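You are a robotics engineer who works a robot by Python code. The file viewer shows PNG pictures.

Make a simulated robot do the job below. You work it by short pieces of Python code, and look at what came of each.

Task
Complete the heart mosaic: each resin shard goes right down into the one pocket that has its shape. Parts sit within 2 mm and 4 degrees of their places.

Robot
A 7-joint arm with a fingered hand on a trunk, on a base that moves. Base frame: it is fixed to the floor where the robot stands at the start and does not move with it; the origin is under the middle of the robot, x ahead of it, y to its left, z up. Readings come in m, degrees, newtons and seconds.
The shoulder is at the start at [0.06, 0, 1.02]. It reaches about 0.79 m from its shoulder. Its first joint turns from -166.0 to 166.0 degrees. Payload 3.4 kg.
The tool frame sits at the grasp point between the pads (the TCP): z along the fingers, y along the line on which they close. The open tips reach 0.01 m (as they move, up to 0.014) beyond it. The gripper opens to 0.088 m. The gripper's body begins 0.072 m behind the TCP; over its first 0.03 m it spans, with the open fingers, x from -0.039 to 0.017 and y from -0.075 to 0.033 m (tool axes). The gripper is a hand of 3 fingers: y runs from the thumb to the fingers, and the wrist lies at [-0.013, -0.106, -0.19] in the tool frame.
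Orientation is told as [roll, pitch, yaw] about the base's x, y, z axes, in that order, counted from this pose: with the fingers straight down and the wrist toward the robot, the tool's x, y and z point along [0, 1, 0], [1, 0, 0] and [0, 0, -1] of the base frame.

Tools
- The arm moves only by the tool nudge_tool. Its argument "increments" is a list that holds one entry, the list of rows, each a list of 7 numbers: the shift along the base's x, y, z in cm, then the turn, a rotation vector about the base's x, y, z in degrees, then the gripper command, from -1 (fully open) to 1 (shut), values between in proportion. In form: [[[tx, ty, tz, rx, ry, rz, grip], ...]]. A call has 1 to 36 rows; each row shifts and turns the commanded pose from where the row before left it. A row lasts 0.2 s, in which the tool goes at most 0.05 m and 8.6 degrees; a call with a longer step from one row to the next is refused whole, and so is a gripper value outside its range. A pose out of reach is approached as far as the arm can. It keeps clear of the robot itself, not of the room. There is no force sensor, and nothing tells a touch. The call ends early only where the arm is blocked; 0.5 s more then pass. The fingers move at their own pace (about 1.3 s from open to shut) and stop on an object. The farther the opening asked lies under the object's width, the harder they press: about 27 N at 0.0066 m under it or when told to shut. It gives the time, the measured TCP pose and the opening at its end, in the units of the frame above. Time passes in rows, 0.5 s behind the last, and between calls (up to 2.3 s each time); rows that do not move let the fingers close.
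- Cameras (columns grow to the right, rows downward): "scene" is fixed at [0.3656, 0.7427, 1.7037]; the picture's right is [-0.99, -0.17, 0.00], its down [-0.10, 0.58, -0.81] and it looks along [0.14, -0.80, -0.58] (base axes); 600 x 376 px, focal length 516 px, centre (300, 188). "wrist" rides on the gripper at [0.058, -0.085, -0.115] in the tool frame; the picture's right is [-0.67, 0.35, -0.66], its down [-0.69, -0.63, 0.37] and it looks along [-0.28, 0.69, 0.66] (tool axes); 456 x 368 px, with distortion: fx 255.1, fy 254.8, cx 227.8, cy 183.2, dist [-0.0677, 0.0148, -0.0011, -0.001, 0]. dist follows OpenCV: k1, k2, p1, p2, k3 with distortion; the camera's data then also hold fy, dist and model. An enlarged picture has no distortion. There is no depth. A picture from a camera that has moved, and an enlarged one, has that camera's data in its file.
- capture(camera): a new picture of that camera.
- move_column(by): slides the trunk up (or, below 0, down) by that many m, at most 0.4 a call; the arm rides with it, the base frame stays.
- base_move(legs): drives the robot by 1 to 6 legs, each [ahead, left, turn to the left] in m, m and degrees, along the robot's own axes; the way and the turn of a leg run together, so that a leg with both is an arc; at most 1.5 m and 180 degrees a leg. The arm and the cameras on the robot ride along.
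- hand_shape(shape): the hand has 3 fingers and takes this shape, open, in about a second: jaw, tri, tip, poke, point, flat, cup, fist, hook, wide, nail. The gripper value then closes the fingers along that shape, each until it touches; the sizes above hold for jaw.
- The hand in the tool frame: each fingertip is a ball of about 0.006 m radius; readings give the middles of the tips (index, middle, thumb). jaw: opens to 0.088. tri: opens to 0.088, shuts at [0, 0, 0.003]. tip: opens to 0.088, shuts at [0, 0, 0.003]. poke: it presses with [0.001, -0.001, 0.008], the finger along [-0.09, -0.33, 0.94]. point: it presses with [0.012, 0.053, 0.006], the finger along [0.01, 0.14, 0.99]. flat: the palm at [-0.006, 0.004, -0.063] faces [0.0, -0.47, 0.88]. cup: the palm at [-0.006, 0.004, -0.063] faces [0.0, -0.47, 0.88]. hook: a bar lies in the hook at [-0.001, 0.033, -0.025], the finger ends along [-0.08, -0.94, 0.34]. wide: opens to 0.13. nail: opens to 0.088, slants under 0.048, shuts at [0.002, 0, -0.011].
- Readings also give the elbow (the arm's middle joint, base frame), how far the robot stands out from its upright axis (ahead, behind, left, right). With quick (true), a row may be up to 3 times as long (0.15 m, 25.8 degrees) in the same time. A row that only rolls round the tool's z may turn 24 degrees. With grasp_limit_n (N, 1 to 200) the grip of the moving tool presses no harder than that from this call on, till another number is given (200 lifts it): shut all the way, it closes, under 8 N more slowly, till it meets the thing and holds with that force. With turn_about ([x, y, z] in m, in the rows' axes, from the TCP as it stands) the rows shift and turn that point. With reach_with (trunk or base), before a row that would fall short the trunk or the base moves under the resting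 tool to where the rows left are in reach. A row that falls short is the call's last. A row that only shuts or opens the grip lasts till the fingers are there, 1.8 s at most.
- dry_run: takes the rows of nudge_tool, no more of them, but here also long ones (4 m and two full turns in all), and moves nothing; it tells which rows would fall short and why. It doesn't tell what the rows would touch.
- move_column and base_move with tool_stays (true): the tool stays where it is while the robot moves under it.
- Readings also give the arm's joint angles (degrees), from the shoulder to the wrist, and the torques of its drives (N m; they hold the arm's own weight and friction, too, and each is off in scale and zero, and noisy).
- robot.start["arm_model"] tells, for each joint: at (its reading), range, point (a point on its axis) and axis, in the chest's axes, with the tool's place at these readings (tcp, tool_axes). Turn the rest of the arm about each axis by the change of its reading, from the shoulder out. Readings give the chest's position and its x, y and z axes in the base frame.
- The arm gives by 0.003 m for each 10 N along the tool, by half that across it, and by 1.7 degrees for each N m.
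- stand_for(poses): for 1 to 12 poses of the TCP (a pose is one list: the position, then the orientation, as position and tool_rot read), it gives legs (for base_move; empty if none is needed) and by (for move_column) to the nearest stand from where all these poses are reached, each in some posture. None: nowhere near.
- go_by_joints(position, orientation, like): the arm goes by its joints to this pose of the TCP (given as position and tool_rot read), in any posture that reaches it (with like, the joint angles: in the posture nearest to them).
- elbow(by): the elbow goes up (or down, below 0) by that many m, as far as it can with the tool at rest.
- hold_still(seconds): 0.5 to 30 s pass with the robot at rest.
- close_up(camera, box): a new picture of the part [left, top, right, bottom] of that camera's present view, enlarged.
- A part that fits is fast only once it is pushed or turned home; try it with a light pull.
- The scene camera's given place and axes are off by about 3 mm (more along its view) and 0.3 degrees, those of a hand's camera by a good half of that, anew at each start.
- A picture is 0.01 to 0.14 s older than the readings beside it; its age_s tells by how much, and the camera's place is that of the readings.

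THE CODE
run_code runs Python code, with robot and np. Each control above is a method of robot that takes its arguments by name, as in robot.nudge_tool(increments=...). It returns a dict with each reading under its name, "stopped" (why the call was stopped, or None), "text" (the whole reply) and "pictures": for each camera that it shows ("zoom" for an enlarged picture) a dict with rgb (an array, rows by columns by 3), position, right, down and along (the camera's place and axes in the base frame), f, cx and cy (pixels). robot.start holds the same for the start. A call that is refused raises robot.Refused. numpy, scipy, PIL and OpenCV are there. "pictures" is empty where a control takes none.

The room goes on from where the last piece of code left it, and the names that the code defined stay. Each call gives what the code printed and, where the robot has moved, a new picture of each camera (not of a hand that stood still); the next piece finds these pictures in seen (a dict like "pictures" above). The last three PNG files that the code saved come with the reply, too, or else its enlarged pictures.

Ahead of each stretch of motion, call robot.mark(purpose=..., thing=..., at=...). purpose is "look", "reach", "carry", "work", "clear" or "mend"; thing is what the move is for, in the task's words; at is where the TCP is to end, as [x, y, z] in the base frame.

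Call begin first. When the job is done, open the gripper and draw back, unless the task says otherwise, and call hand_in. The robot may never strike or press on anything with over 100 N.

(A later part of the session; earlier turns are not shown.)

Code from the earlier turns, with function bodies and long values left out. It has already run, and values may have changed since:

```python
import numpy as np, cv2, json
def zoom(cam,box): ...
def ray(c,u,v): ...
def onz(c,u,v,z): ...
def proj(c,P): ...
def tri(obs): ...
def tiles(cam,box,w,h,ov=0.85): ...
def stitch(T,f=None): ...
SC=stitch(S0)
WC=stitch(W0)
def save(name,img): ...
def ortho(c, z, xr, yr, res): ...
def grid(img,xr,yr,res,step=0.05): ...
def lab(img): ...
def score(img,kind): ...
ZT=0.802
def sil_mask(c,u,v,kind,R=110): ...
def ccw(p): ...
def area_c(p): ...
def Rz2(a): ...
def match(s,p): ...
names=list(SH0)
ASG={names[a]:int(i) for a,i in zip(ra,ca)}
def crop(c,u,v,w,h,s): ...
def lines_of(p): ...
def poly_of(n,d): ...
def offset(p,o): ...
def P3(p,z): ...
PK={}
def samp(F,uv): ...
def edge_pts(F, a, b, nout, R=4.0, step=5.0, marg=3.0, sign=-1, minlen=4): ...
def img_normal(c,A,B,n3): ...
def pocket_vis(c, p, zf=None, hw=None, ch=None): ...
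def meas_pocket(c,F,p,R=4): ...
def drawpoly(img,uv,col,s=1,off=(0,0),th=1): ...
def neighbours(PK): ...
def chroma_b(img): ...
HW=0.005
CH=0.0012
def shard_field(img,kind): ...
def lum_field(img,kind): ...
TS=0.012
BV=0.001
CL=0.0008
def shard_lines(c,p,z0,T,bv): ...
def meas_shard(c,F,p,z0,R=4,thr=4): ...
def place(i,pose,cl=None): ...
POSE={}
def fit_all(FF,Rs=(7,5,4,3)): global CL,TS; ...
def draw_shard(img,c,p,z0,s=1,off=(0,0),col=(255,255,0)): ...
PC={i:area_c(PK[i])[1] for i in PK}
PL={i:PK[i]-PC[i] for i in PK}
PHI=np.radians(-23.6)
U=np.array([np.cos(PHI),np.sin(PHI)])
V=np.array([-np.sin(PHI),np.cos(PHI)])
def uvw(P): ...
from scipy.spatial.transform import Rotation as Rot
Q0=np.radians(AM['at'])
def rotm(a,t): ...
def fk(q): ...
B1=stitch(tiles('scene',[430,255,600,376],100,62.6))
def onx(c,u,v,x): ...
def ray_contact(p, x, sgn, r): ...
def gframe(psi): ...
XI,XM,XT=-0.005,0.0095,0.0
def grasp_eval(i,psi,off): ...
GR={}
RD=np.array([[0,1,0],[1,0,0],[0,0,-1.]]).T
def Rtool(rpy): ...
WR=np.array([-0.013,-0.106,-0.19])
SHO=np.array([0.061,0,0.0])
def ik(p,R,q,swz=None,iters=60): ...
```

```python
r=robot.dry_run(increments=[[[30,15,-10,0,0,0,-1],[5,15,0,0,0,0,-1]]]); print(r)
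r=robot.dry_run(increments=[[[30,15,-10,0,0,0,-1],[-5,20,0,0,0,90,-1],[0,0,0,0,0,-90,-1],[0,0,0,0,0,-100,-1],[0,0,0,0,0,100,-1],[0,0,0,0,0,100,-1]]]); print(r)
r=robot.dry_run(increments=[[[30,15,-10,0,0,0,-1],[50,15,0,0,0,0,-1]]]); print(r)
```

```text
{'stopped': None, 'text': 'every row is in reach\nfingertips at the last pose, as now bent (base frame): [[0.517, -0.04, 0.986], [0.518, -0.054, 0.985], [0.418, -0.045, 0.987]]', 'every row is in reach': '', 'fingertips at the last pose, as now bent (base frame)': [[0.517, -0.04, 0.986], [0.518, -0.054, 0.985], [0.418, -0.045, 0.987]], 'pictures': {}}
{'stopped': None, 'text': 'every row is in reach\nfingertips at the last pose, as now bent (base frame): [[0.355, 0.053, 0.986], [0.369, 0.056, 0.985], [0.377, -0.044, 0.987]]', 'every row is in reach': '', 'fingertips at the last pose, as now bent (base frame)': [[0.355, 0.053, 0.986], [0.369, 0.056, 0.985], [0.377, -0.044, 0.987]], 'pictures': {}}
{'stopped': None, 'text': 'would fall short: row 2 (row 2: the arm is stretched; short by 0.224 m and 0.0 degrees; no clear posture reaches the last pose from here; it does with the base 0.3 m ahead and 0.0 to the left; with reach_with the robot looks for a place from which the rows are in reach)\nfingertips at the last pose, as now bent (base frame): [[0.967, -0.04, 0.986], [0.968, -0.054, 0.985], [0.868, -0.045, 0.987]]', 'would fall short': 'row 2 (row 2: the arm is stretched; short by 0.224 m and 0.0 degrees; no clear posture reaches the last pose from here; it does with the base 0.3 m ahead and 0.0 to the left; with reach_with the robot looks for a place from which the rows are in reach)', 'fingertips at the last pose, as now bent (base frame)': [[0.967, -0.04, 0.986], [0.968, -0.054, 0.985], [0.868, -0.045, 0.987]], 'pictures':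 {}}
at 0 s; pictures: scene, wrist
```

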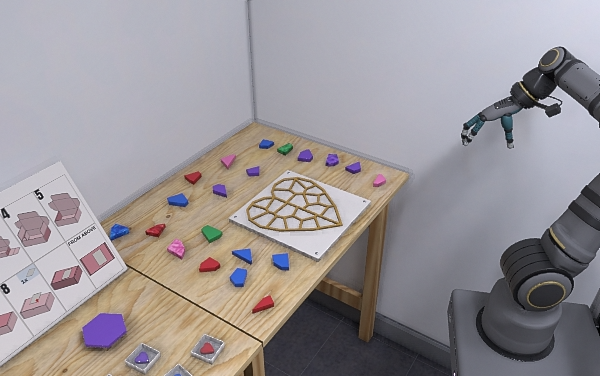

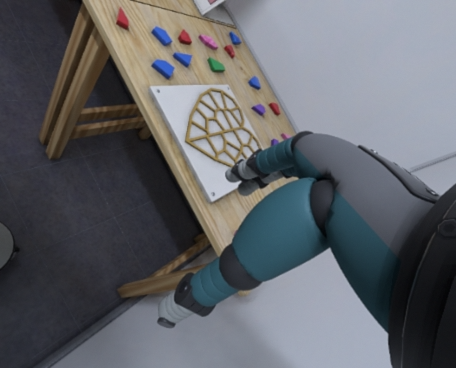

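```python
SPH=np.array([[-0.013,-0.106,-0.19,0.06],[-0.013,-0.06,-0.128,0.047],[0.063,-0.097,-0.127,0.028],[-0.01,-0.02,-0.085,0.035],[0,0.02,-0.07,0.028],[0,0.04,-0.035,0.02],[0,-0.04,-0.05,0.02],[0,0.035,-0.005,0.012],[0,-0.035,-0.005,0.012]])
def gpose(g,pose):
    # TCP xy and yaw for grip g on a shard at pose
    G=gframe(g['psi']); yc=(max(g['y'][:2])*0.5+min(g['y'][:2])*0.5+g['y'][2])/2
    c=np.array([g['off'],yc])@G
    return pose[:2]+Rz2(pose[2])@c, g['psi']+pose[2]
def wrap(a): return (a+np.pi)%(2*np.pi)-np.pi
def hand_pts(xy,yaw,z):
    c,s=np.cos(yaw),np.sin(yaw); R=np.array([[-s,c,0],[c,s,0],[0,0,-1.]])
    P=SPH[:,:3]@R.T+np.r_[xy,z]; return np.c_[P[:,:2]@U,P[:,:2]@V,P[:,2]]
def room_clear(P):
    r=SPH[:,3]; c=min((P[:,1]-r+0.473).min(),(1.095-P[:,0]-r).min())
    du=np.maximum(0,-((P[:,0]-0.889)*0.868-(P[:,2]-0.806)*0.496)); dv=np.maximum(0,0.295-P[:,1])
    return min(c,(np.hypot(du,dv)-r).min())
def stand_cost(P,yaw,st):
    # st=(u,v,shoulder z); P (n,9,3) vectorised
    S=np.array([st[0]+0.061,st[1],st[2]]); W=P[:,0]-S; d=np.linalg.norm(W,axis=1); dh=np.hypot(W[:,0],W[:,1])
    ry=np.degrees(wrap(yaw-PHI-np.arctan2(W[:,1],W[:,0])))
    r=SPH[:,3]; top=st[2]-0.155
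    dx=np.maximum(0,P[...,0]-st[0]-0.175); dy=np.maximum(0,np.abs(P[...,1]-st[1])-0.13); dzz=np.maximum(0,np.maximum(P[...,2]-top,top-0.065-P[...,2]))
    cs=(np.sqrt(dx**2+dy**2+dzz**2)-r).min(1); cb=(np.hypot(P[...,0]-S[0],P[...,1]-S[1])-r-0.08).min(1); cl=np.minimum(cs,cb)
    c=np.maximum(0,d-0.53)*300+np.maximum(0,0.29-dh)*100+np.maximum(0,np.abs(ry)-100)*0.25+np.maximum(0,0.06-cl)*200
    c[(d>0.558)|(dh<0.235)|(np.abs(ry)>140)|(cl<0.03)]=1e3
    return c,ry,d
CAND={}
for k in names:
    i=ASG[k]; L=[]
    for g in GR[i]:
        if g['s']>38: continue
        a,ya=gpose(g,POSE[k]); b,yb=gpose(g,np.r_[PC[i],0]); Pa=hand_pts(a,ya,0.815); Pb=hand_pts(b,yb,0.835)
        rc=room_clear(Pa)
        if rc<0.015: continue
        L.append((g,ya,yb,Pa,Pb,rc))
    CAND[k]=dict(g=[l[0] for l in L],ya=np.array([l[1] for l in L]),yb=np.array([l[2] for l in L]),Pa=np.array([l[3] for l in L]),Pb=np.array([l[4] for l in L]),s=np.array([l[0]['s']+max(0,0.03-l[5])*300 for l in L]))
def kcost(k,st):
    c=CAND[k]; ca,ra_,_=stand_cost(c['Pa'],c['ya'],st); cb,rb,_=stand_cost(c['Pb'],c['yb'],st)
    return c['s']+ca+cb+np.where(np.abs(ra_-rb)>215,1e3,0)
stands=[(u,v,1.10) for u in np.arange(0.16,0.42,0.02) for v in np.arange(-0.16,-0.019,0.02)]+[(u,v,1.10) for u in np.arange(0.12,0.27,0.02) for v in np.arange(0,0.13,0.04)]
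TAB=np.array([[kcost(k,st).min() for k in names] for st in stands]); TAB=np.minimum(TAB,200)
o=np.argsort(TAB.sum(1))
for j in o[:5]: print(np.round(stands[j],2),TAB[j].sum().round(),[k for k,t in zip(names,TAB[j]) if t>=200])
pr=sorted([(np.minimum(TAB[a],TAB[b]).sum(),a,b) for a in range(len(stands)) for b in range(a)])
for s,a,b in pr[:6]: print(round(s),np.round(stands[a],2),np.round(stands[b],2))
s,a,b=pr[0]
for j,k in enumerate(names): print(k,ASG[k],TAB[a,j].round(),TAB[b,j].round(),'best',TAB[:,j].min().round(),np.round(stands[TAB[:,j].argmin()],2),'s',CAND[k]['s'].min().round())
```

```text
[ 0.32 -0.12  1.1 ] 1237.0 ['P2', 'R1', 'B3', 'B5']
[ 0.26 -0.04  1.1 ] 1373.0 ['B1', 'G1', 'P2', 'R1', 'B3']
[ 0.26 -0.02  1.1 ] 1375.0 ['B1', 'G1', 'P2', 'R1', 'B3']
[ 0.32 -0.14  1.1 ] 1396.0 ['P1', 'P2', 'R1', 'B3', 'B5']
[ 0.32 -0.1   1.1 ] 1397.0 ['B1', 'P2', 'R1', 'B3', 'B5']
799 [ 0.4 -0.1  1.1] [ 0.22 -0.1   1.1 ]
801 [ 0.4 -0.1  1.1] [ 0.22 -0.12  1.1 ]
802 [ 0.4 -0.1  1.1] [ 0.22 -0.08  1.1 ]
803 [ 0.4  -0.08  1.1 ] [ 0.22 -0.1   1.1 ]
804 [0.24 0.08 1.1 ] [ 0.4 -0.1  1.1]
805 [ 0.4 -0.1  1.1] [ 0.22 -0.06  1.1 ]
B1 18 200.0 200.0 best 27.0 [ 0.34 -0.16  1.1 ] s 13.0
G1 11 35.0 200.0 best 29.0 [ 0.34 -0.16  1.1 ] s 11.0
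V1 4 24.0 20.0 best 20.0 [ 0.18 -0.16  1.1 ] s 18.0
V2 14 27.0 13.0 best 13.0 [ 0.16 -0.1   1.1 ] s 13.0
V3 17 62.0 7.0 best 4.0 [ 0.16 -0.04  1.1 ] s 4.0
P1 7 200.0 27.0 best 19.0 [0.26 0.12 1.1 ] s 17.0
P2 9 200.0 200.0 best 200.0 [ 0.16 -0.16  1.1 ] s 26.0
V4 6 200.0 13.0 best 13.0 [ 0.22 -0.16  1.1 ] s 13.0
R1 15 28.0 200.0 best 19.0 [ 0.4  -0.16  1.1 ] s 4.0
V5 1 20.0 200.0 best 11.0 [ 0.4  -0.02  1.1 ] s 2.0
B2 5 35.0 200.0 best 31.0 [ 0.34 -0.16  1.1 ] s 26.0
B3 12 27.0 200.0 best 17.0 [ 0.38 -0.02  1.1 ] s 11.0
R2 10 39.0 200.0 best 24.0 [ 0.28 -0.02  1.1 ] s 22.0
G2 13 28.0 18.0 best 17.0 [ 0.22 -0.08  1.1 ] s 11.0
P3 0 35.0 52.0 best 22.0 [ 0.26 -0.16  1.1 ] s 13.0
B4 19 200.0 34.0 best 28.0 [0.12 0.12 1.1 ] s 28.0
B5 8 200.0 10.0 best 6.0 [ 0.16 -0.12  1.1 ] s 4.0
R3 3 35.0 6.0 best 6.0 [ 0.16 -0.16  1.1 ] s 6.0
B6 16 200.0 23.0 best 22.0 [0.18 0.12 1.1 ] s 13.0
R4 2 16.0 10.0 best 7.0 [ 0.32 -0.16  1.1 ] s 7.0
at 0 s; pictures: none, as the robot has not moved
```

```python
def pdist(p,x):
    a=p; e=np.roll(p,-1,0)-p; t=np.clip(((x-a)*e).sum(1)/(e*e).sum(1),0,1); dd=np.linalg.norm(a+t[:,None]*e-x,axis=1).min()
    n,d=lines_of(p); return -dd if (n@x-d).max()<0 else dd
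SP={i:offset(PK[i],-CL) for i in PK}
NB={i:[j for j in PK if j!=i and np.linalg.norm(PC[i]-PC[j])<0.085] for i in PK}
def balls(g,ext=0.0):
    G=gframe(g['psi']); return np.array([[g['off']+XI,g['y'][0]+ext],[g['off']+XM,g['y'][1]+ext],[g['off']+XT,g['y'][2]-ext]])@G
for k in names:
    i=ASG[k]; ms=[]
    for g in CAND[k]['g']:
        if 'blk' not in g:
            B=np.vstack([balls(g),balls(g,0.004)])+PC[i]; g['blk']=sum(1<<j for j in NB[i] if min(pdist(SP[j],b) for b in B)<0.007)
        ms.append(g['blk'])
    CAND[k]['blk']=np.array(ms)
def cc(k,sa,sb):
    c=CAND[k]; ca,ra_,_=stand_cost(c['Pa'],c['ya'],sa); cb,rb,_=stand_cost(c['Pb'],c['yb'],sb)
    return c['s']+ca+cb+np.where(np.abs(ra_-rb)>215,1e3,0)
ix={k:j for j,k in enumerate(names)}; oth=[ix[k] for k in names if k!='P2']
Fs=[j for j,s in enumerate(stands) if 0.35<s[0]<0.41 and -0.145<s[1]<-0.035]; Ms=[j for j,s in enumerate(stands) if 0.27<s[0]<0.37 and -0.145<s[1]<-0.035]; Ns=[j for j,s in enumerate(stands) if s[0]<0.29 and s[1]>-0.145]
res=[]
for f in Fs:
    for m in Ms:
        p2=min(200,cc('P2',stands[f],stands[m]).min()); fm=np.minimum(TAB[f],TAB[m])
        t=np.minimum(TAB[Ns],fm)[:,oth].sum(1); res.append((t.min()+p2,p2,f,m,Ns[t.argmin()]))
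res.sort()
for r_ in res[:8]: print(np.round(r_[:2]),[np.round(stands[j][:2],2) for j in r_[2:]])
_,_,f,m,n_=res[0]
for k in names: print(k,ASG[k],TAB[[n_,f,m],ix[k]].round())
```

```text
[585. 200.] [array([ 0.4, -0.1]), array([ 0.34, -0.14]), array([ 0.22, -0.1 ])]
[587. 200.] [array([ 0.4 , -0.08]), array([ 0.34, -0.14]), array([ 0.22, -0.1 ])]
[595. 200.] [array([ 0.4, -0.1]), array([ 0.32, -0.14]), array([ 0.22, -0.1 ])]
[595. 200.] [array([ 0.4, -0.1]), array([ 0.34, -0.12]), array([ 0.22, -0.1 ])]
[597. 200.] [array([ 0.4, -0.1]), array([ 0.36, -0.14]), array([ 0.22, -0.1 ])]
[597. 200.] [array([ 0.4, -0.1]), array([ 0.32, -0.12]), array([ 0.22, -0.1 ])]
[597. 200.] [array([ 0.4 , -0.08]), array([ 0.34, -0.12]), array([ 0.22, -0.1 ])]
[597. 200.] [array([ 0.4 , -0.08]), array([ 0.32, -0.14]), array([ 0.22, -0.1 ])]
B1 18 [200. 200.  28.]
G1 11 [200.  35.  30.]
V1 4 [20. 24. 20.]
V2 14 [13. 27. 17.]
V3 17 [ 7. 62. 19.]
P1 7 [ 27. 200. 200.]
P2 9 [200. 200. 200.]
V4 6 [ 13. 200.  44.]
R1 15 [200.  28. 200.]
V5 1 [200.  20.  12.]
B2 5 [200.  35.  32.]
B3 12 [200.  27. 200.]
R2 10 [200.  39.  27.]
G2 13 [18. 28. 23.]
P3 0 [52. 35. 24.]
B4 19 [ 34. 200. 200.]
B5 8 [ 10. 200. 200.]
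R3 3 [ 6. 35. 33.]
B6 16 [ 23. 200.  37.]
R4 2 [10. 16.  8.]
at 0 s; pictures: none, as the robot has not moved
```

```python
import random
res=[]
for f in [j for j,s in enumerate(stands) if 0.33<s[0]<0.41 and -0.145<s[1]<-0.035]:
    for n_ in Ns:
        p2=min(200,cc('P2',stands[f],stands[n_]).min()); res.append((np.minimum(TAB[f],TAB[n_])[oth].sum()+p2,p2,f,n_))
res.sort()
for r_ in res[:4]: print(np.round(r_[:2]),[np.round(stands[j][:2],2) for j in r_[2:]])
ST=[(0.33,-0.135,1.10),(0.395,-0.085,1.10),(0.22,-0.10,1.10)]
CST={(k,s):cc(k,ST[s],ST[s]) for k in names for s in range(3)}; CST['P2',3]=cc('P2',ST[1],ST[2])
from functools import lru_cache
NBM={i:sum(1<<j for j in NB[i]) for i in PK}
BP=14
@lru_cache(None)
def bestg(k,s,mask):
    c=CST[k,s]+BP*((CAND[k]['blk']&mask)!=0); j=int(c.argmin()); return float(c[j]),j
def evalo(o,detail=False):
    m=0;s=0;tot=0;out=[]
    for k in o:
        if k=='|': 
            if s!=0: return 1e6
            s=1; continue
        ss=s
        if k=='P2':
            if s!=1: return 1e6
            ss=3; s=2
        c,j=bestg(k,ss,m&NBM[ASG[k]]); tot+=c+max(0,c-30)*0.7
        if detail: out.append((k,ss,j,c,bool(CAND[k]['blk'][j]&m)))
        m|=1<<ASG[k]
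    return out if detail else tot
best=(1e9,None)
for rep in range(6):
    random.seed(rep)
    o=['B1','G1','|','R1','B3','V5','B2','R2','P3','P2']; o+= [k for k in names if k not in o]; c=evalo(o)
    for it in range(40000):
        T=6*(1-it/40000)+0.2; o2=o[:]; x=o2.pop(random.randrange(21)); o2.insert(random.randrange(21),x); c2=evalo(o2)
        if c2<c or random.random()<np.exp((c-c2)/T): o,c=o2,c2
        if c<best[0]: best=(c,o[:])
    print(rep,round(c),round(best[0]))
def show(PLAN):
  for k,s,j,c,b in PLAN:
    C_=CAND[k]; g=C_['g'][j]; sa,sb=(ST[1],ST[2]) if s==3 else (ST[s],ST[s])
    _,ra_,da=stand_cost(C_['Pa'][j:j+1],C_['ya'][j:j+1],sa); _,rb,db=stand_cost(C_['Pb'][j:j+1],C_['yb'][j:j+1],sb)
    print(k,ASG[k],'stand',s,'c %.0f s %.0f'%(c,g['s']),'BLK' if b else 'free',np.round(g['ang']),'w %.0f off %.0f'%((max(g['y'][:2])-g['y'][2]-0.012)*1e3,g['off']*1e3),np.round(np.array(g['cm'])*1e3),'pick %.0f %.2f place %.0f %.2f'%(ra_[0],da[0],rb[0],db[0]))
PLAN=evalo(best[1],True); show(PLAN)
```

```text
[630.  26.] [array([ 0.4, -0.1]), array([0.24, 0.08])]
[635.  36.] [array([ 0.4, -0.1]), array([ 0.22, -0.1 ])]
[636.  35.] [array([ 0.4, -0.1]), array([ 0.22, -0.08])]
[637.  31.] [array([ 0.4, -0.1]), array([ 0.2 , -0.12])]
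0 570 569
1 569 569
2 569 569
3 570 569
4 570 569
5 570 569
R2 10 stand 0 c 26 s 24 free [16. 16. 19.] w 31 off -1 [ 9.  9. 10.] pick -32 0.53 place -17 0.28
G2 13 stand 0 c 22 s 18 free [11. 11. 15.] w 37 off -1 [17. 20. 17.] pick 60 0.43 place -37 0.26
B2 5 stand 0 c 32 s 26 free [18. 18. 17.] w 53 off 4 [17. 14.  4.] pick -27 0.51 place 126 0.37
R4 2 stand 0 c 8 s 7 free [2. 2. 3.] w 24 off -6 [ 8. 22.  4.] pick 99 0.39 place 103 0.36
P3 0 stand 0 c 24 s 14 free [ 0.  0. 14.] w 44 off -1 [ 7. 18.  5.] pick -28 0.46 place 138 0.46
B1 18 stand 0 c 29 s 16 free [ 9.  9. 10.] w 36 off 5 [ 4. 11.  9.] pick -59 0.54 place 136 0.31
V1 4 stand 0 c 20 s 16 free [-9. -9. -5.] w 45 off -8 [16.  5.  9.] pick 51 0.42 place 100 0.36
V5 1 stand 0 c 26 s 12 BLK [-4. -4. -5.] w 35 off -8 [4. 4. 8.] pick -96 0.53 place 100 0.35
B3 12 stand 1 c 25 s 10 free [5. 5. 8.] w 45 off -2 [17.  5.  4.] pick 30 0.55 place 62 0.25
G1 11 stand 1 c 48 s 29 BLK [-19.  25.   9.] w 53 off -6 [5. 5. 5.] pick -86 0.50 place 104 0.29
R1 15 stand 1 c 36 s 16 free [-9. -9.  6.] w 47 off 3 [14.  4.  3.] pick 77 0.56 place 111 0.27
P2 9 stand 3 c 36 s 35 free [-24. -24. -23.] w 33 off -8 [20.  4. 33.] pick 64 0.51 place 94 0.30
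R3 3 stand 2 c 20 s 6 BLK [ 3.  3. -3.] w 38 off 3 [10.  5.  4.] pick -43 0.45 place -4 0.31
P1 7 stand 2 c 27 s 17 free [-13. -13. -14.] w 27 off -1 [26. 15.  9.] pick 58 0.33 place -137 0.42
V3 17 stand 2 c 7 s 4 free [-3. -3. -2.] w 33 off -1 [21. 19. 10.] pick 21 0.38 place -110 0.38
B5 8 stand 2 c 24 s 6 BLK [-3. -3. -3.] w 39 off 3 [ 4.  8. 18.] pick 19 0.27 place -98 0.34
B4 19 stand 2 c 48 s 30 BLK [24. 24. 24.] w 35 off -1 [16. 31.  6.] pick 97 0.47 place -87 0.26
B6 16 stand 2 c 23 s 23 free [ -6.  -6. -12.] w 49 off -7 [ 2.  2. 12.] pick 97 0.47 place -64 0.31
V4 6 stand 2 c 27 s 13 BLK [ -8.  -8. -11.] w 29 off -1 [17. 13. 13.] pick -34 0.53 place 66 0.35
V2 14 stand 2 c 27 s 10 BLK [6. 6. 9.] w 54 off -1 [5. 8. 9.] pick -30 0.44 place -101 0.41
at 0 s; pictures: none, as the robot has not moved
```

```python
PLAN[0],PLAN[1]=PLAN[1],PLAN[0]
k,s,j,_,_=PLAN[0]; g=CAND[k]['g'][j]; xy,yaw=gpose(g,POSE[k]); print(k,xy,np.degrees(wrap(yaw)),np.degrees(wrap(yaw-PHI)))
bxy=ST[0][0]*U+ST[0][1]*V; rel=Rz2(-PHI)@(xy-bxy); ry=np.degrees(wrap(yaw-PHI)); print(bxy,rel,ry)
pt=np.r_[rel,0.94]; Rt=Rtool([0,0,ry])
qs=Q0.copy()
for seed in ([-20,50,0,95,-110,-35,60],[-20,50,0,95,70,35,-120]):
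    q,e=ik(pt-[0,0,1.0994],Rt,np.radians(seed),0.0); print(np.degrees(q).round(),e)
    for t in np.linspace(0,1,6):
        p,R,pts,_=fk(qs+(q-qs)*t); print('   ',(p+[0,0,1.1]).round(2),R[:,2].round(2),pts[3].round(2))
```

```text
G2 [ 0.77241196 -0.24132324] 52.24731031958555 75.84731031958556
[ 0.24835258 -0.25582415] [0.47442306 0.22309476] 75.84731031958556
[ -16.   30.    0.  101. -128.  -41.   82.] 1.7382465712459052e-05
    [ 0.12 -0.34  1.17] [-0. -0. -1.] [-0.05 -0.05  0.23]
    [ 0.2 -0.4  1.2] [-0.34 -0.37 -0.86] [ 0.   -0.04  0.25]
    [ 0.38 -0.39  1.26] [-0.18 -0.78 -0.6 ] [ 0.06 -0.03  0.26]
    [ 0.58 -0.23  1.24] [ 0.36 -0.8  -0.49] [ 0.12 -0.01  0.26]
    [0.63 0.03 1.09] [ 0.58 -0.3  -0.76] [0.17 0.02 0.24]
    [0.47 0.22 0.94] [ 0.  0. -1.] [0.21 0.05 0.21]
[-16.  30.   0. 101.  52.  41. -98.] 1.7358808737740204e-05
    [ 0.12 -0.34  1.17] [-0. -0. -1.] [-0.05 -0.05  0.23]
    [ 0.27 -0.3   1.2 ] [ 0.03 -0.2  -0.98] [ 0.   -0.04  0.25]
    [ 0.41 -0.21  1.19] [ 0.1  -0.28 -0.95] [ 0.06 -0.03  0.26]
    [ 0.5  -0.07  1.12] [ 0.14 -0.25 -0.96] [ 0.12 -0.01  0.26]
    [0.52 0.08 1.03] [ 0.11 -0.14 -0.98] [0.17 0.02 0.24]
    [0.47 0.22 0.94] [ 0.  0. -1.] [0.21 0.04 0.21]
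at 0 s; pictures: none, as the robot has not moved
```

```python
LOG=[]
def rep(r,full=False):
    global S
    S=r; LOG.append({k:v for k,v in r.items() if k not in('pictures','text')})
    print('t',r['t'],'pos',r['position'],'rot',r['tool_rot'],'w',r['grip_width'],'stop',r['stopped'],'q',r['joint angles'],'ch',r['chest position'])
    if full: print(r['text'])
    return r
robot.mark(purpose='reach',thing='green shard',at=[float(xy[0]),float(xy[1]),0.94])
rep(robot.move_column(by=0.08))
rep(robot.go_by_joints(position=[float(v) for v in pt],orientation=[0,0,float(ry)],like=[-16,30,0,101,-128,-41,82]),True)
b1=0.2*U+ST[0][1]*V; th=PHI
A=np.array([[np.sin(th),-(1-np.cos(th))],[1-np.cos(th),np.sin(th)]])/th
leg=np.linalg.solve(A,b1); print(b1,leg)
rep(robot.base_move(legs=[[float(leg[0]),float(leg[1]),-23.6]]),True)
```

```text
t 1.5 pos [0.1165, -0.3444, 1.1679] rot [0.0, -0.2, 0.0] w 0.0876 stop None q [-9.0, -28.9, -84.5, 93.6, 7.3, 80.2, -77.8] ch [-0.0018, 0.0008, 1.1013]
t 6.5 pos [0.4749, 0.2237, 0.9392] rot [0.0, 0.1, 76.0] w 0.0877 stop None q [-17.7, 30.2, -1.7, 100.8, -127.0, -41.5, 81.8] ch [-0.0001, 0.0013, 1.1009]
t: 6.5
position: [0.4749, 0.2237, 0.9392]
tool_rot: [0.0, 0.1, 76.0]
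grip_width: 0.0877
shape: jaw
fingertips: [[0.0048, 0.0491, 0.0023], [-0.0098, 0.05, 0.0034], [-0.0001, -0.0497, 0.0005]]
joint angles: [-17.7, 30.2, -1.7, 100.8, -127.0, -41.5, 81.8]
joint torques: [0.25, -11.3, -0.25, -4.44, 0.2, -0.22, 0.1]
elbow: [0.2132, 0.0471, 1.309]
trunk travel left (down, up): [-0.573, 0.017]
robot x, y, heading: [0.0017, 0.0022, 0.1]
stands out: [0.517, 0.245, 0.285, 0.236]
chest position: [-0.0001, 0.0013, 1.1009]
chest axes: [[1.0, 0.0, 0.0001], [0.0, 1.0, -0.0008], [-0.0001, 0.0008, 1.0]]
[ 0.12922543 -0.20377878] [ 0.16936121 -0.17427568]
t 8.4 pos [0.6549, -0.1879, 0.9405] rot [-0.1, 0.0, 52.5] w 0.0877 stop None q [-17.7, 30.2, -1.7, 100.8, -127.0, -41.5, 81.8] ch [0.1307, -0.2021, 1.1003]
t: 8.4
position: [0.6549, -0.1879, 0.9405]
tool_rot: [-0.1, 0.0, 52.5]
grip_width: 0.0877
shape: jaw
fingertips: [[0.0048, 0.0491, 0.0023], [-0.0098, 0.05, 0.0034], [-0.0001, -0.0497, 0.0005]]
joint angles: [-17.7, 30.2, -1.7, 100.8, -127.0, -41.5, 81.8]
joint torques: [0.2, -11.17, -0.35, -4.22, 0.21, -0.03, 0.08]
elbow: [0.3426, -0.2449, 1.3052]
trunk travel left (down, up): [-0.573, 0.017]
robot x, y, heading: [0.1307, -0.2075, -23.2]
stands out: [0.516, 0.269, 0.286, 0.264]
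chest position: [0.1307, -0.2021, 1.1003]
chest axes: [[0.9176, -0.3974, 0.0006], [0.3974, 0.9176, -0.0012], [-0.0001, 0.0013, 1.0]]
at 8 s; pictures: scene, wrist
```

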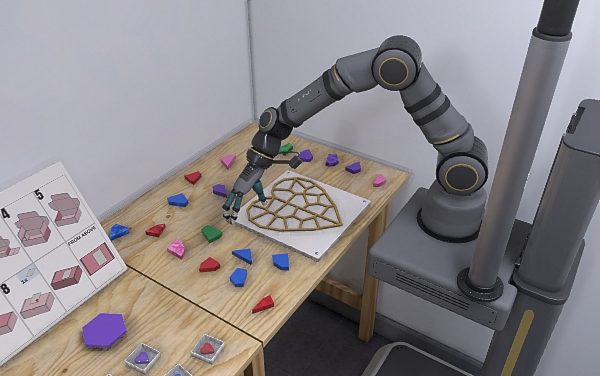

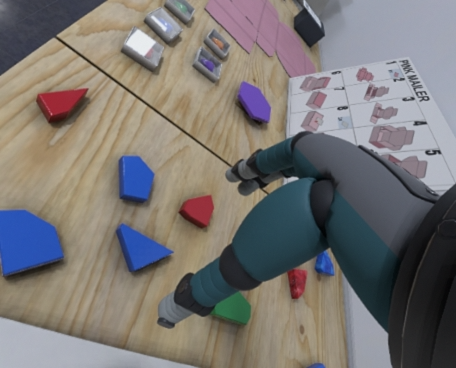

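```python
sc=seen['scene']; b=np.array(S['chest position'][:2]); 
for p in [(372,251),(372,272),(505,305),(500,333),(418,187),(480,287)]:
    for z in (0.943,0.883):
        P=onz(sc,*p,z); print(p,z,(Rz2(-PHI)@(P[:2]-b)).round(3),end=' | ')
    print()
VIEWS=[]
def Tread(r): return np.array(r['position'],float),Rtool(r['tool_rot'])
W1=stitch(tiles('wrist',[0,60,345,345],114,92))
print({k:v for k,v in W1.items() if k!='rgb'}, {k:v for k,v in seen['wrist'].items() if k!='rgb'})
p,R=Tread(S); print(R.T@(W1['position']-p), R.T@np.array([W1['right'],W1['down'],W1['along']]).T)
p,R=Tread(robot.start); print(R.T@(WC['position']-p), R.T@np.array([WC['right'],WC['down'],WC['along']]).T)
F1=stitch(tiles('wrist',[140,120,300,340],76,61.3))
save('a.png',W1['rgb']); save('b.png',F1['rgb'])
```

```text
(372, 251) 0.943 [0.161 0.185] | (372, 251) 0.883 [0.187 0.124] | 
(372, 272) 0.943 [0.132 0.242] | (372, 272) 0.883 [0.156 0.185] | 
(505, 305) 0.943 [-0.121  0.181] | (505, 305) 0.883 [-0.118  0.119] | 
(500, 333) 0.943 [-0.132  0.253] | (500, 333) 0.883 [-0.13   0.197] | 
(418, 187) 0.943 [ 0.172 -0.092] | (418, 187) 0.883 [ 0.198 -0.175] | 
(480, 287) 0.943 [-0.066  0.161] | (480, 287) 0.883 [-0.059  0.098] | 
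{'position': array([ 0.5557, -0.2195,  1.0558]), 'right': array([ 0.7435, -0.1308,  0.6558]), 'down': array([ 0.1597, -0.9176, -0.3641]), 'along': array([ 0.6494,  0.3754, -0.6613]), 'f': 926.5, 'cx': 882.6781099430573, 'cy': 479.59999999999997} {'position': array([ 0.5557, -0.2195,  1.0558]), 'right': array([ 0.7435, -0.1308,  0.6558]), 'down': array([ 0.1597, -0.9176, -0.3641]), 'along': array([ 0.6494,  0.3754, -0.6613]), 'f': 255.1, 'cx': 227.8, 'cy': 183.2, 'fy': 254.8, 'dist': array([-0.0677,  0.0148, -0.0011, -0.001 ,  0.    ]), 'model': 'radial', 'age_s': 0.137}
[ 0.05926246 -0.0854591  -0.11540361] [[-0.67062777 -0.6846615  -0.28552   ]
 [ 0.34884351 -0.63076182  0.69315452]
 [-0.65463053  0.36529552  0.66179933]]
[ 0.05845208 -0.08460323 -0.11404783] [[-0.66909492 -0.68589869 -0.28608621]
 [ 0.34841465 -0.62954185  0.69454932]
 [-0.6564929   0.3650018   0.66011322]]
at 8 s; pictures: a.png, b.png
```

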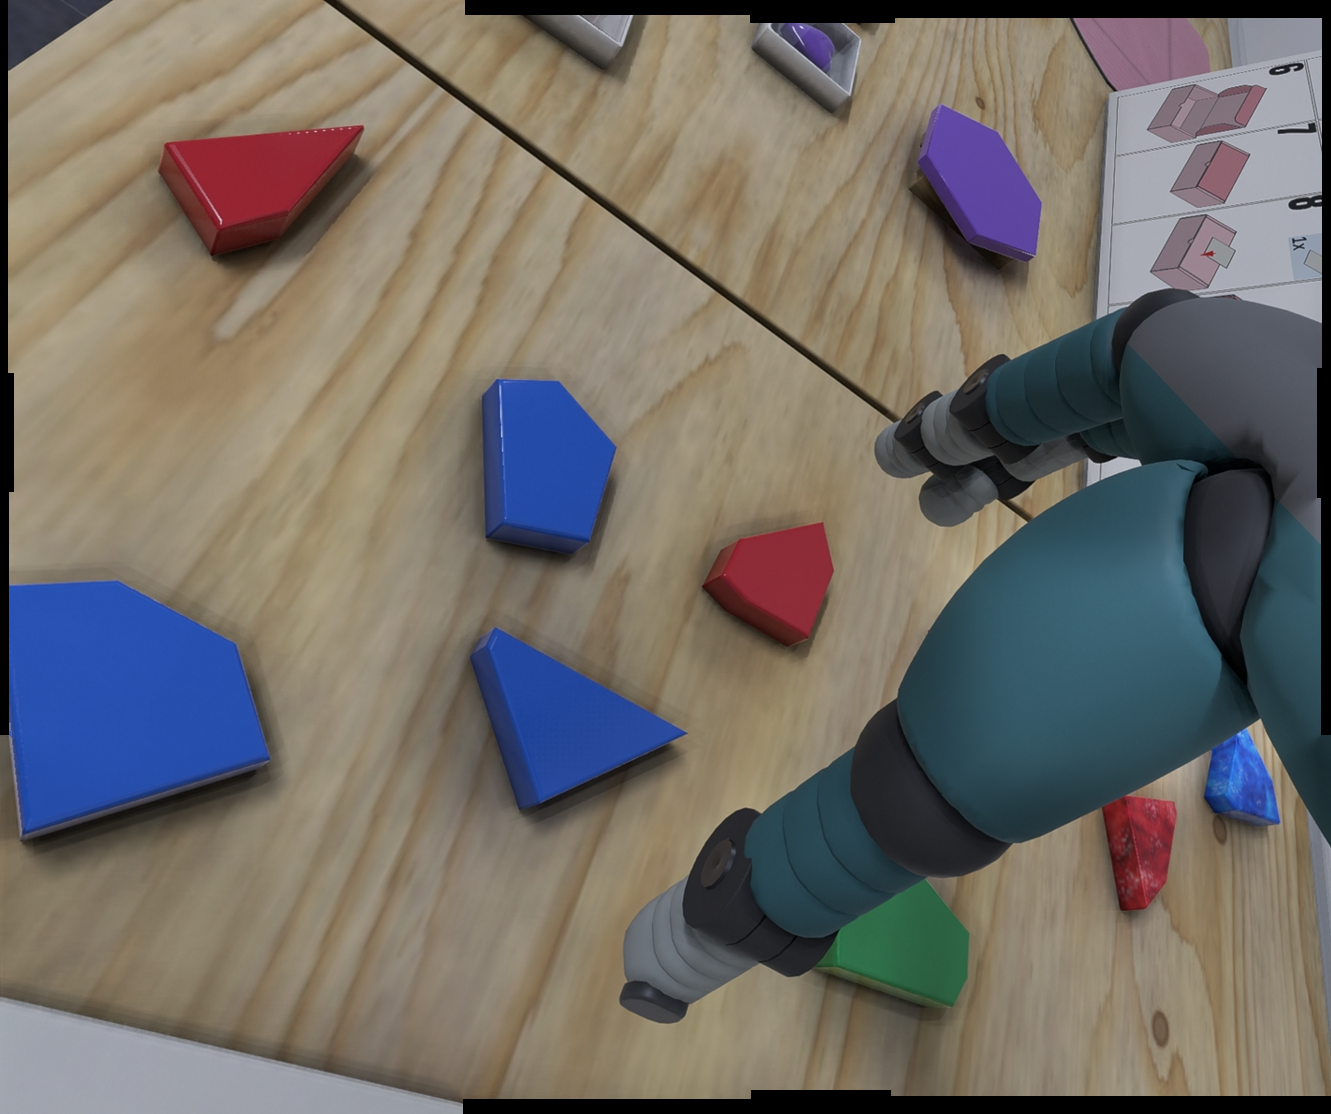

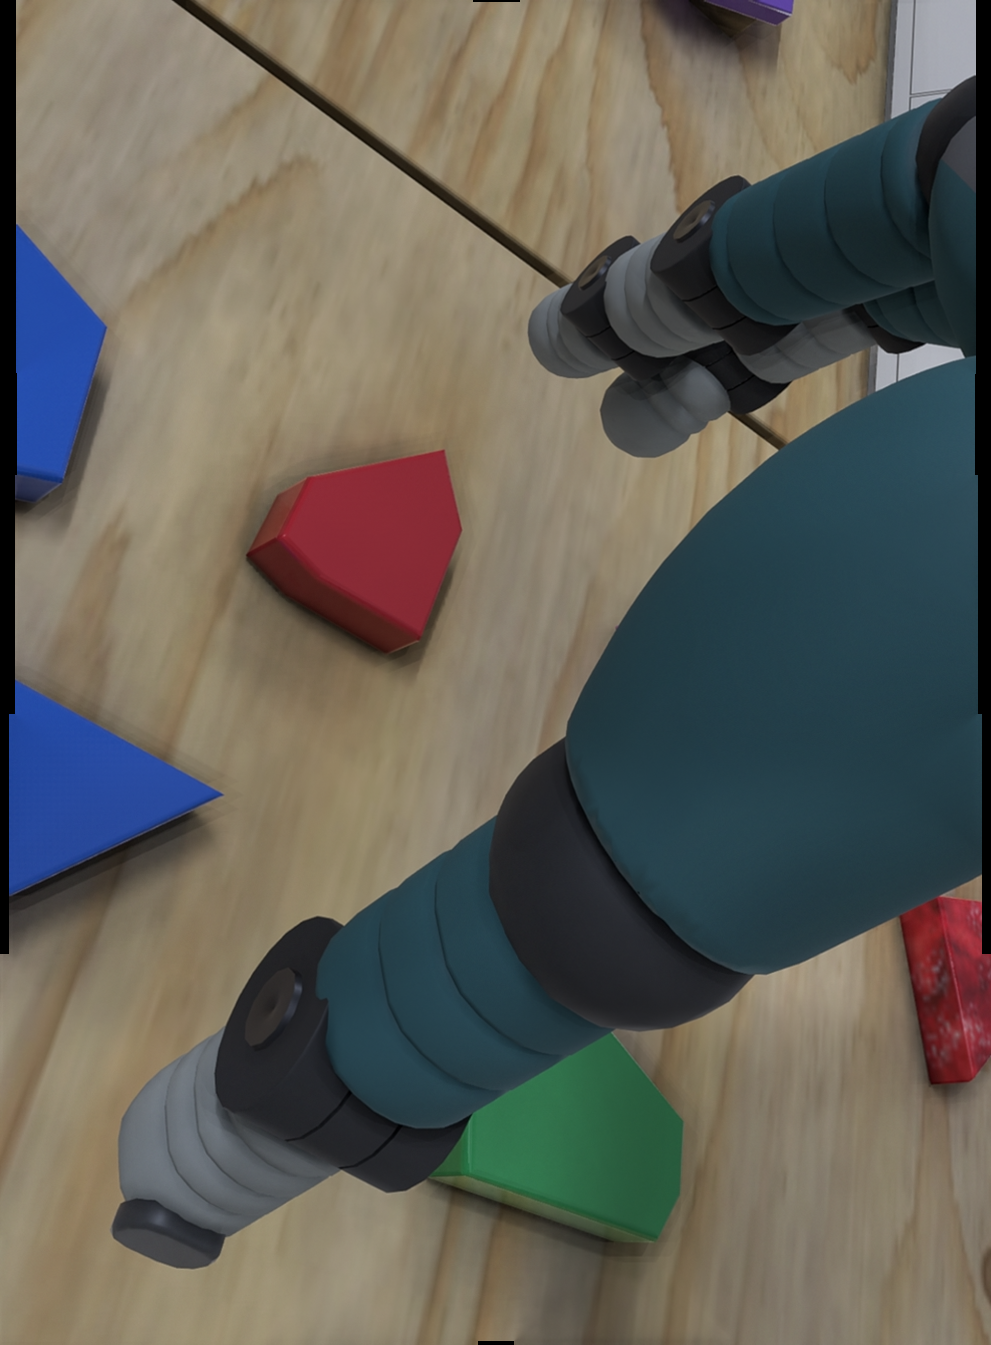

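```python
ZF=0.8155
REF={i:PC[i].copy() for i in PK}
EOFF={}; _o=0
for i in range(20): EOFF[i]=_o; _o+=len(PK[i])
NE=_o; EPK=np.concatenate([[i]*len(PK[i]) for i in range(20)]); REFA=np.array([REF[i] for i in range(20)])
SHARD_OF={i:k for k,i in ASG.items()}
G=dict(sc=np.zeros(6),he=np.zeros(6),geo=np.array([ZT,ZF,TS,CL,HW,CH,BV]),
       ea=np.concatenate([np.arctan2(*lines_of(PK[i])[0].T[::-1]) for i in range(20)]),
       ed=np.concatenate([lines_of(PK[i]-REF[i])[1] for i in range(20)]),
       sp=np.array([POSE[SHARD_OF[i]] for i in range(20)]))
G0={k:v.copy() for k,v in G.items()}
def sync():
    global ZT,ZF,TS,CL,HW,CH,BV
    ZT,ZF,TS,CL,HW,CH,BV=G['geo']
    for i in range(20):
        s=slice(EOFF[i],EOFF[i]+len(PK[i])); PL[i]=poly_of(np.c_[np.cos(G['ea'][s]),np.sin(G['ea'][s])],G['ed'][s]); PK[i]=PL[i]+REF[i]; PC[i]=REF[i]; POSE[SHARD_OF[i]]=G['sp'][i].copy()
def camR(c):
    M=np.array([c['right'],c['down'],c['along']]).T; u_,_,vt=np.linalg.svd(M); return u_@vt
CT=np.array([0.0585,-0.085,-0.1147]); CR=Tread(S)[1].T@camR(W1)
def corr(v,sc=None,he=None,vn=None):
    c=v['c']; R=camR(c) if 'R0' not in v else v['R0']; v['R0']=R; p=c['position']
    vn=v['vn'] if vn is None else vn
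    if v['kind']=='scene':
        e=G['sc'] if sc is None else sc; return p+R@e[:3], R@Rot.from_rotvec(e[3:]).as_matrix()
    e=G['he'] if he is None else he
    return p+R@e[:3]+vn[:3], Rot.from_rotvec(vn[3:]).as_matrix()@R@Rot.from_rotvec(e[3:]).as_matrix()
def mkcam(c,p,R):
    d=dict(c); d.update(position=p,right=R[:,0],down=R[:,1],along=R[:,2]); return d
def vcam(v): return mkcam(v['c'],*corr(v))
def pocket_field(img):
    f=img.astype(np.float32)+8; return 100*np.log(f[...,2]/(0.5*(f[...,0]+f[...,1])))
def fields(v,kd):
    v.setdefault('F',{})
    if kd not in v['F']: v['F'][kd]=pocket_field(v['c']['rgb']) if kd=='W' else shard_field(v['c']['rgb'],kd)
    return v['F'][kd]
def hand_mask(c,tips):
    # generous mask of the hand in a wrist picture (tool frame geometry)
    cam=mkcam(c,CT,CR); m=np.zeros(c['rgb'].shape[:2],np.uint8); tips=np.array(tips)
    th=tips[2]
    ch=[[(tips[0],0.008),(tips[0]+[0.004,0.001,-0.016],0.0105),([0.013,tips[0][1]*0.5+0.018,-0.037],0.014),([0.01,0.01,-0.07],0.016)],
        [(tips[1],0.008),(tips[1]+[-0.003,0.001,-0.016],0.0105),([-0.015,tips[1][1]*0.5+0.018,-0.04],0.014),([-0.012,0.01,-0.07],0.016)],
        [(th,0.0085),(th+[0,-0.002,-0.006],0.009),([0.001,th[1]*0.9-0.005,-0.016],0.0105),([0.003,th[1]*0.65-0.013,-0.036],0.011),([0.005,th[1]*0.4-0.02,-0.058],0.0155),([0.005,-0.03,-0.085],0.02)]]
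    for L in ch:
        for (a,ra),(b,rb) in zip(L[:-1],L[1:]):
            for t in np.linspace(0,1,8):
                P=np.array(a)*(1-t)+np.array(b)*t; r=ra*(1-t)+rb*t; d=P-CT; D=np.linalg.norm(d); e1=np.cross(d,[0,0,1.]); e1/=np.linalg.norm(e1); e2=np.cross(d/D,e1)
                aa=np.linspace(0,6.283,16); Q=P+r*1.02*(np.outer(np.cos(aa),e1)+np.outer(np.sin(aa),e2))
                if ((Q-CT)@CR[:,2]).min()>0.005: cv2.fillConvexPoly(m,proj(cam,Q).round().astype(np.int32),1)
    return m
def mkview(c,kind,r=None):
    v=dict(c=c,kind=kind,vn=np.zeros(6),m=None,read=r and {k:r[k] for k in('position','tool_rot','fingertips','t')})
    bad=(c['rgb'].max(-1)==0).astype(np.uint8); bad=cv2.morphologyEx(bad,cv2.MORPH_OPEN,np.ones((3,3),np.uint8)); bad=cv2.dilate(bad,np.ones((9,9),np.uint8))
    if kind=='wrist': bad|=hand_mask(c,r['fingertips'])
    v['bad']=bad; return v
def prism_mask(m,c,P):
    if ((P-c['position'])@c['along']).min()<0.02: return
    uv=proj(c,P); 
    if np.abs(uv).max()<2e4: cv2.fillConvexPoly(m,cv2.convexHull(uv.round().astype(np.int32)),1)
def okpts(bad,e):
    H,W=bad.shape; x=e[:,0].round().astype(int); y=e[:,1].round().astype(int); ins=(x>4)&(y>4)&(x<W-5)&(y<H-5)
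    o=ins.copy(); o[ins]=bad[y[ins],x[ins]]==0; return o
def edge2(c,F,bad,A,B,n3,Rmm,thr,lo=None,hi=None,nmax=7):
    if min((A-c['position'])@c['along'],(B-c['position'])@c['along'])<0.03: return np.zeros((0,2))
    a,b,nn=img_normal(c,A,B,n3); H,W=F.shape
    if max(a[0],b[0])<0 or max(a[1],b[1])<0 or min(a[0],b[0])>W or min(a[1],b[1])>H: return np.zeros((0,2))
    pm=c['f']/((A+B)/2-c['position']).dot(c['along'])*1e-3; L=np.linalg.norm(b-a); R=max(2.5,round(Rmm*pm))
    e,g=edge_pts(F,a,b,nn,R=R,step=max(5,L/(nmax+1)),marg=max(2.5,1.2*pm),minlen=3)
    if len(e)==0: return e
    k=(g>thr)&okpts(bad,e)
    if lo is not None: k&=samp(F,e-nn*3.5)>lo
    if hi is not None: k&=samp(F,e+nn*3.5)<hi
    return e[k]
LOK=dict(B=40,V=25,G=35,R=70,P=45)
def measure(v,pockets,shards,placed=(),Rmm=1.5,extra=None):
    c=vcam(v); rows=[]; bad=v['bad'].copy()
    if extra is not None: bad|=extra
    badp=bad.copy()
    if placed:
        for i in placed:
            q=offset(PK[i],0.0005); prism_mask(badp,c,np.vstack([P3(q,ZF+HW),P3(q,ZF+TS+0.001)]))
    for i in pockets:
        p=PK[i]; q,oh=pocket_vis(c,p); n,d=lines_of(p)
        for j in range(len(p)):
            j1=(j+1)%len(p)
            if (q[j1]-q[j])@(p[j1]-p[j])<=0: continue
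            e=edge2(c,fields(v,'W'),badp,np.r_[q[j],ZF],np.r_[q[j1],ZF],np.r_[n[j],0],Rmm,8,-25,-45)
            hk=0 if oh[j][1]==0 else (1 if oh[j][0]==0 else 2)
            rows+=[(x,y,EOFF[i]+j,0,hk) for x,y in e]
    for i in shards:
        k=SHARD_OF[i]; p=place(i,POSE[k]); n,d=lines_of(p)
        for j,(o,h) in enumerate(shard_lines(c,p,ZT,TS,BV)):
            j1=(j+1)%len(p); e=edge2(c,fields(v,k[0]),bad,np.r_[p[j]+o*n[j],ZT+h],np.r_[p[j1]+o*n[j],ZT+h],np.r_[n[j],0],Rmm,8,LOK[k[0]])
            hk=0 if h==0 else (1 if o==0 else 2)
            rows+=[(x,y,EOFF[i]+j,1,hk) for x,y in e]
    m=np.array(rows).reshape(-1,5)
    v['m']=dict(uv=m[:,:2],d=np.c_[(m[:,0]-c['cx'])/c['f'],(m[:,1]-c['cy'])/c['f'],np.ones(len(m))],e=m[:,2].astype(int),t=m[:,3].astype(int),hk=m[:,4].astype(int))
    return len(m)
def vres(v,g,vn,raw=False):
    m=v['m']; p,R=corr(v,g['sc'],g['he'],vn); D=m['d']@R.T; D/=np.linalg.norm(D,axis=1,keepdims=True)
    zt,zf,ts,cl,hw,ch,bv=g['geo']; e=m['e']; i=EPK[e]; t=m['t']==1; sp=g['sp'][i]
    a=g['ea'][e]+np.where(t,sp[:,2],0); n=np.c_[np.cos(a),np.sin(a)]; c0=np.where(t[:,None],sp[:,:2],REFA[i])
    d=g['ed'][e]+np.where(t,np.array([-cl,-cl,-cl-bv])[m['hk']],np.array([0,0,ch])[m['hk']])+(n*c0).sum(1)
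    z=np.where(t,zt+np.array([0,ts-bv,ts])[m['hk']],zf+np.array([0,hw-ch,hw])[m['hk']])
    dn=(D[:,:2]*n).sum(1); s=(z-p[2])/D[:,2]; r=(n@p[:2]+s*dn-d)*np.abs(D[:,2])/np.hypot(dn,D[:,2])
    return r*1e3 if raw else r/np.hypot(s/v['c']['f']*0.45,0.00007)
SIG=dict(sc=np.r_[[0.003]*2,0.006,[0.0052]*3],he=np.r_[[0.002]*3,[0.0035]*3],geo=np.array([0.01,0.01,0.002,0.0005,0.001,0.0005,0.0004]),ea=np.full(NE,0.04),ed=np.full(NE,0.004),sp=np.tile([0.02,0.02,0.2],(20,1)))
VSIG=np.r_[[0.0008]*3,[0.0015]*3]
def BA(views,free=('sc','he','geo','ea','ed','sp'),iters=4,fs=1.5,verbose=True,extra=None):
    wv=[v for v in views if v['kind']=='wrist']; sz=[G[k].size for k in free]; ng=sum(sz); N=ng+6*len(wv)
    sig=np.concatenate([SIG[k].ravel() for k in free]+[v.get('sig',VSIG) for v in wv]); x0=np.concatenate([G0[k].ravel() for k in free]+[np.zeros(6)]*len(wv))
    x=np.concatenate([G[k].ravel() for k in free]+[v['vn'] for v in wv])
    def un(x):
        g=dict(G); o=0
        for k,s in zip(free,sz): g[k]=x[o:o+s].reshape(G[k].shape); o+=s
        return g
    offs=dict(zip(free,np.r_[0,np.cumsum(sz)].astype(int)))
    for it in range(iters):
        H=np.diag(1/sig**2); b=-(x-x0)/sig**2; g=un(x)
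        for v in views:
            if len(v['m']['e'])==0: continue
            o=ng+6*[id(w) for w in wv].index(id(v)) if v['kind']=='wrist' else None; vn=x[o:o+6] if o is not None else v['vn']
            r=vres(v,g,vn); J=np.zeros((len(r),N)); h=1e-6; ar=np.arange(len(r)); e=v['m']['e']
            for k in free:
                if k in('ea','ed'): g2=dict(g); g2[k]=g[k]+h; J[ar,offs[k]+e]=(vres(v,g2,vn)-r)/h
                elif k=='sp':
                    for a in range(3): g2=dict(g); g2[k]=g[k]+h*np.eye(3)[a]; J[ar,offs[k]+EPK[e]*3+a]=(vres(v,g2,vn)-r)/h
                else:
                    for a in range(len(g[k])): g2=dict(g); g2[k]=g[k]+h*np.eye(len(g[k]))[a]; J[:,offs[k]+a]=(vres(v,g2,vn)-r)/h
            if o is not None:
                for a in range(6): J[:,o+a]=(vres(v,g,vn+h*np.eye(6)[a])-r)/h
            w=0.4/(1+(r/fs)**2); H+=J.T@(J*w[:,None]); b-=J.T@(w*r)
        x=x+np.linalg.solve(H,b)
    G.update({k:un(x)[k].copy() for k in free})
    for a,v in enumerate(wv): v['vn']=x[ng+6*a:ng+6*a+6].copy()
    sync(); sd=np.sqrt(np.diag(np.linalg.inv(H)))
    if verbose:
        for k in('sc','he'):
            if k in free: print(k,(G[k][:3]*1e3).round(2),np.degrees(G[k][3:]).round(2),'sd',(sd[offs[k]:offs[k]+3]*1e3).round(2))
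        print('geo',(G['geo']*1e3).round(2))
        for v in views:
            r=vres(v,G,v['vn'],True); print(' ',v['kind'],len(r),'med %.3f p90 %.3f'%(np.median(np.abs(r)),np.percentile(np.abs(r),90)) if len(r) else '',(v['vn'][:3]*1e3).round(2),np.degrees(v['vn'][3:]).round(2))
def overlay(v,pockets=(),shards=(),s=1):
    c=vcam(v); im=c['rgb'].copy(); im[v['bad']>0]=(im[v['bad']>0]*0.7).astype(np.uint8)
    if s!=1: im=cv2.resize(im,None,fx=s,fy=s,interpolation=cv2.INTER_AREA)
    fr=lambda p,z:((P3(p,z)-c['position'])@c['along']).min()>0.03
    for i in pockets:
        if fr(PK[i],ZF): drawpoly(im,proj(c,P3(pocket_vis(c,PK[i])[0],ZF)),(255,0,0),s)
    for i in shards:
        p=place(i,POSE[SHARD_OF[i]])
        if fr(p,ZT): draw_shard(im,c,p,ZT,s)
    if v['m'] is not None:
        r=vres(v,G,v['vn'])
        for (x,y),rr in zip(v['m']['uv'],r): cv2.circle(im,(int(x*s),int(y*s)),2,(0,255,0) if abs(rr)<3 else (255,0,255),-1)
    return im
vS=mkview(SC,'scene'); v0=mkview(WC,'wrist',robot.start); v1=mkview(W1,'wrist',S); VIEWS=[vS,v0,v1]; ALL=list(range(20))
# rough start for the second wrist view
for Rmm in (5,3,2,1.2,1.0):
    measure(vS,ALL,ALL,Rmm=1.2); measure(v0,ALL,ALL,Rmm=min(Rmm,2.5)); measure(v1,[],ALL,Rmm=Rmm)
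    BA(VIEWS,fs=max(1.5,Rmm*2-1),verbose=Rmm<=1.0)
save('a.png',overlay(v0,ALL,ALL)); save('b.png',overlay(v1,[],ALL))
```

```text
sc [-1.6  -2.42  5.28] [-0.17  0.06  0.15] sd [1.8  1.71 2.43]
he [ 0.03  2.83 -0.96] [-0.02 -0.    0.21] sd [1.28 0.98 1.28]
geo [ 8.0016e+02  8.1378e+02  1.2520e+01  1.2900e+00  4.7900e+00  1.2000e+00
 -1.8000e-01]
  scene 1152 med 0.049 p90 0.145 [0. 0. 0.] [0. 0. 0.]
  wrist 708 med 0.071 p90 0.161 [-0.49 -0.65 -0.35] [-0.03 -0.03 -0.02]
  wrist 140 med 0.030 p90 0.106 [-0.24  0.32  0.29] [ 0.01  0.06 -0.01]
at 8 s; pictures: a.png, b.png
```

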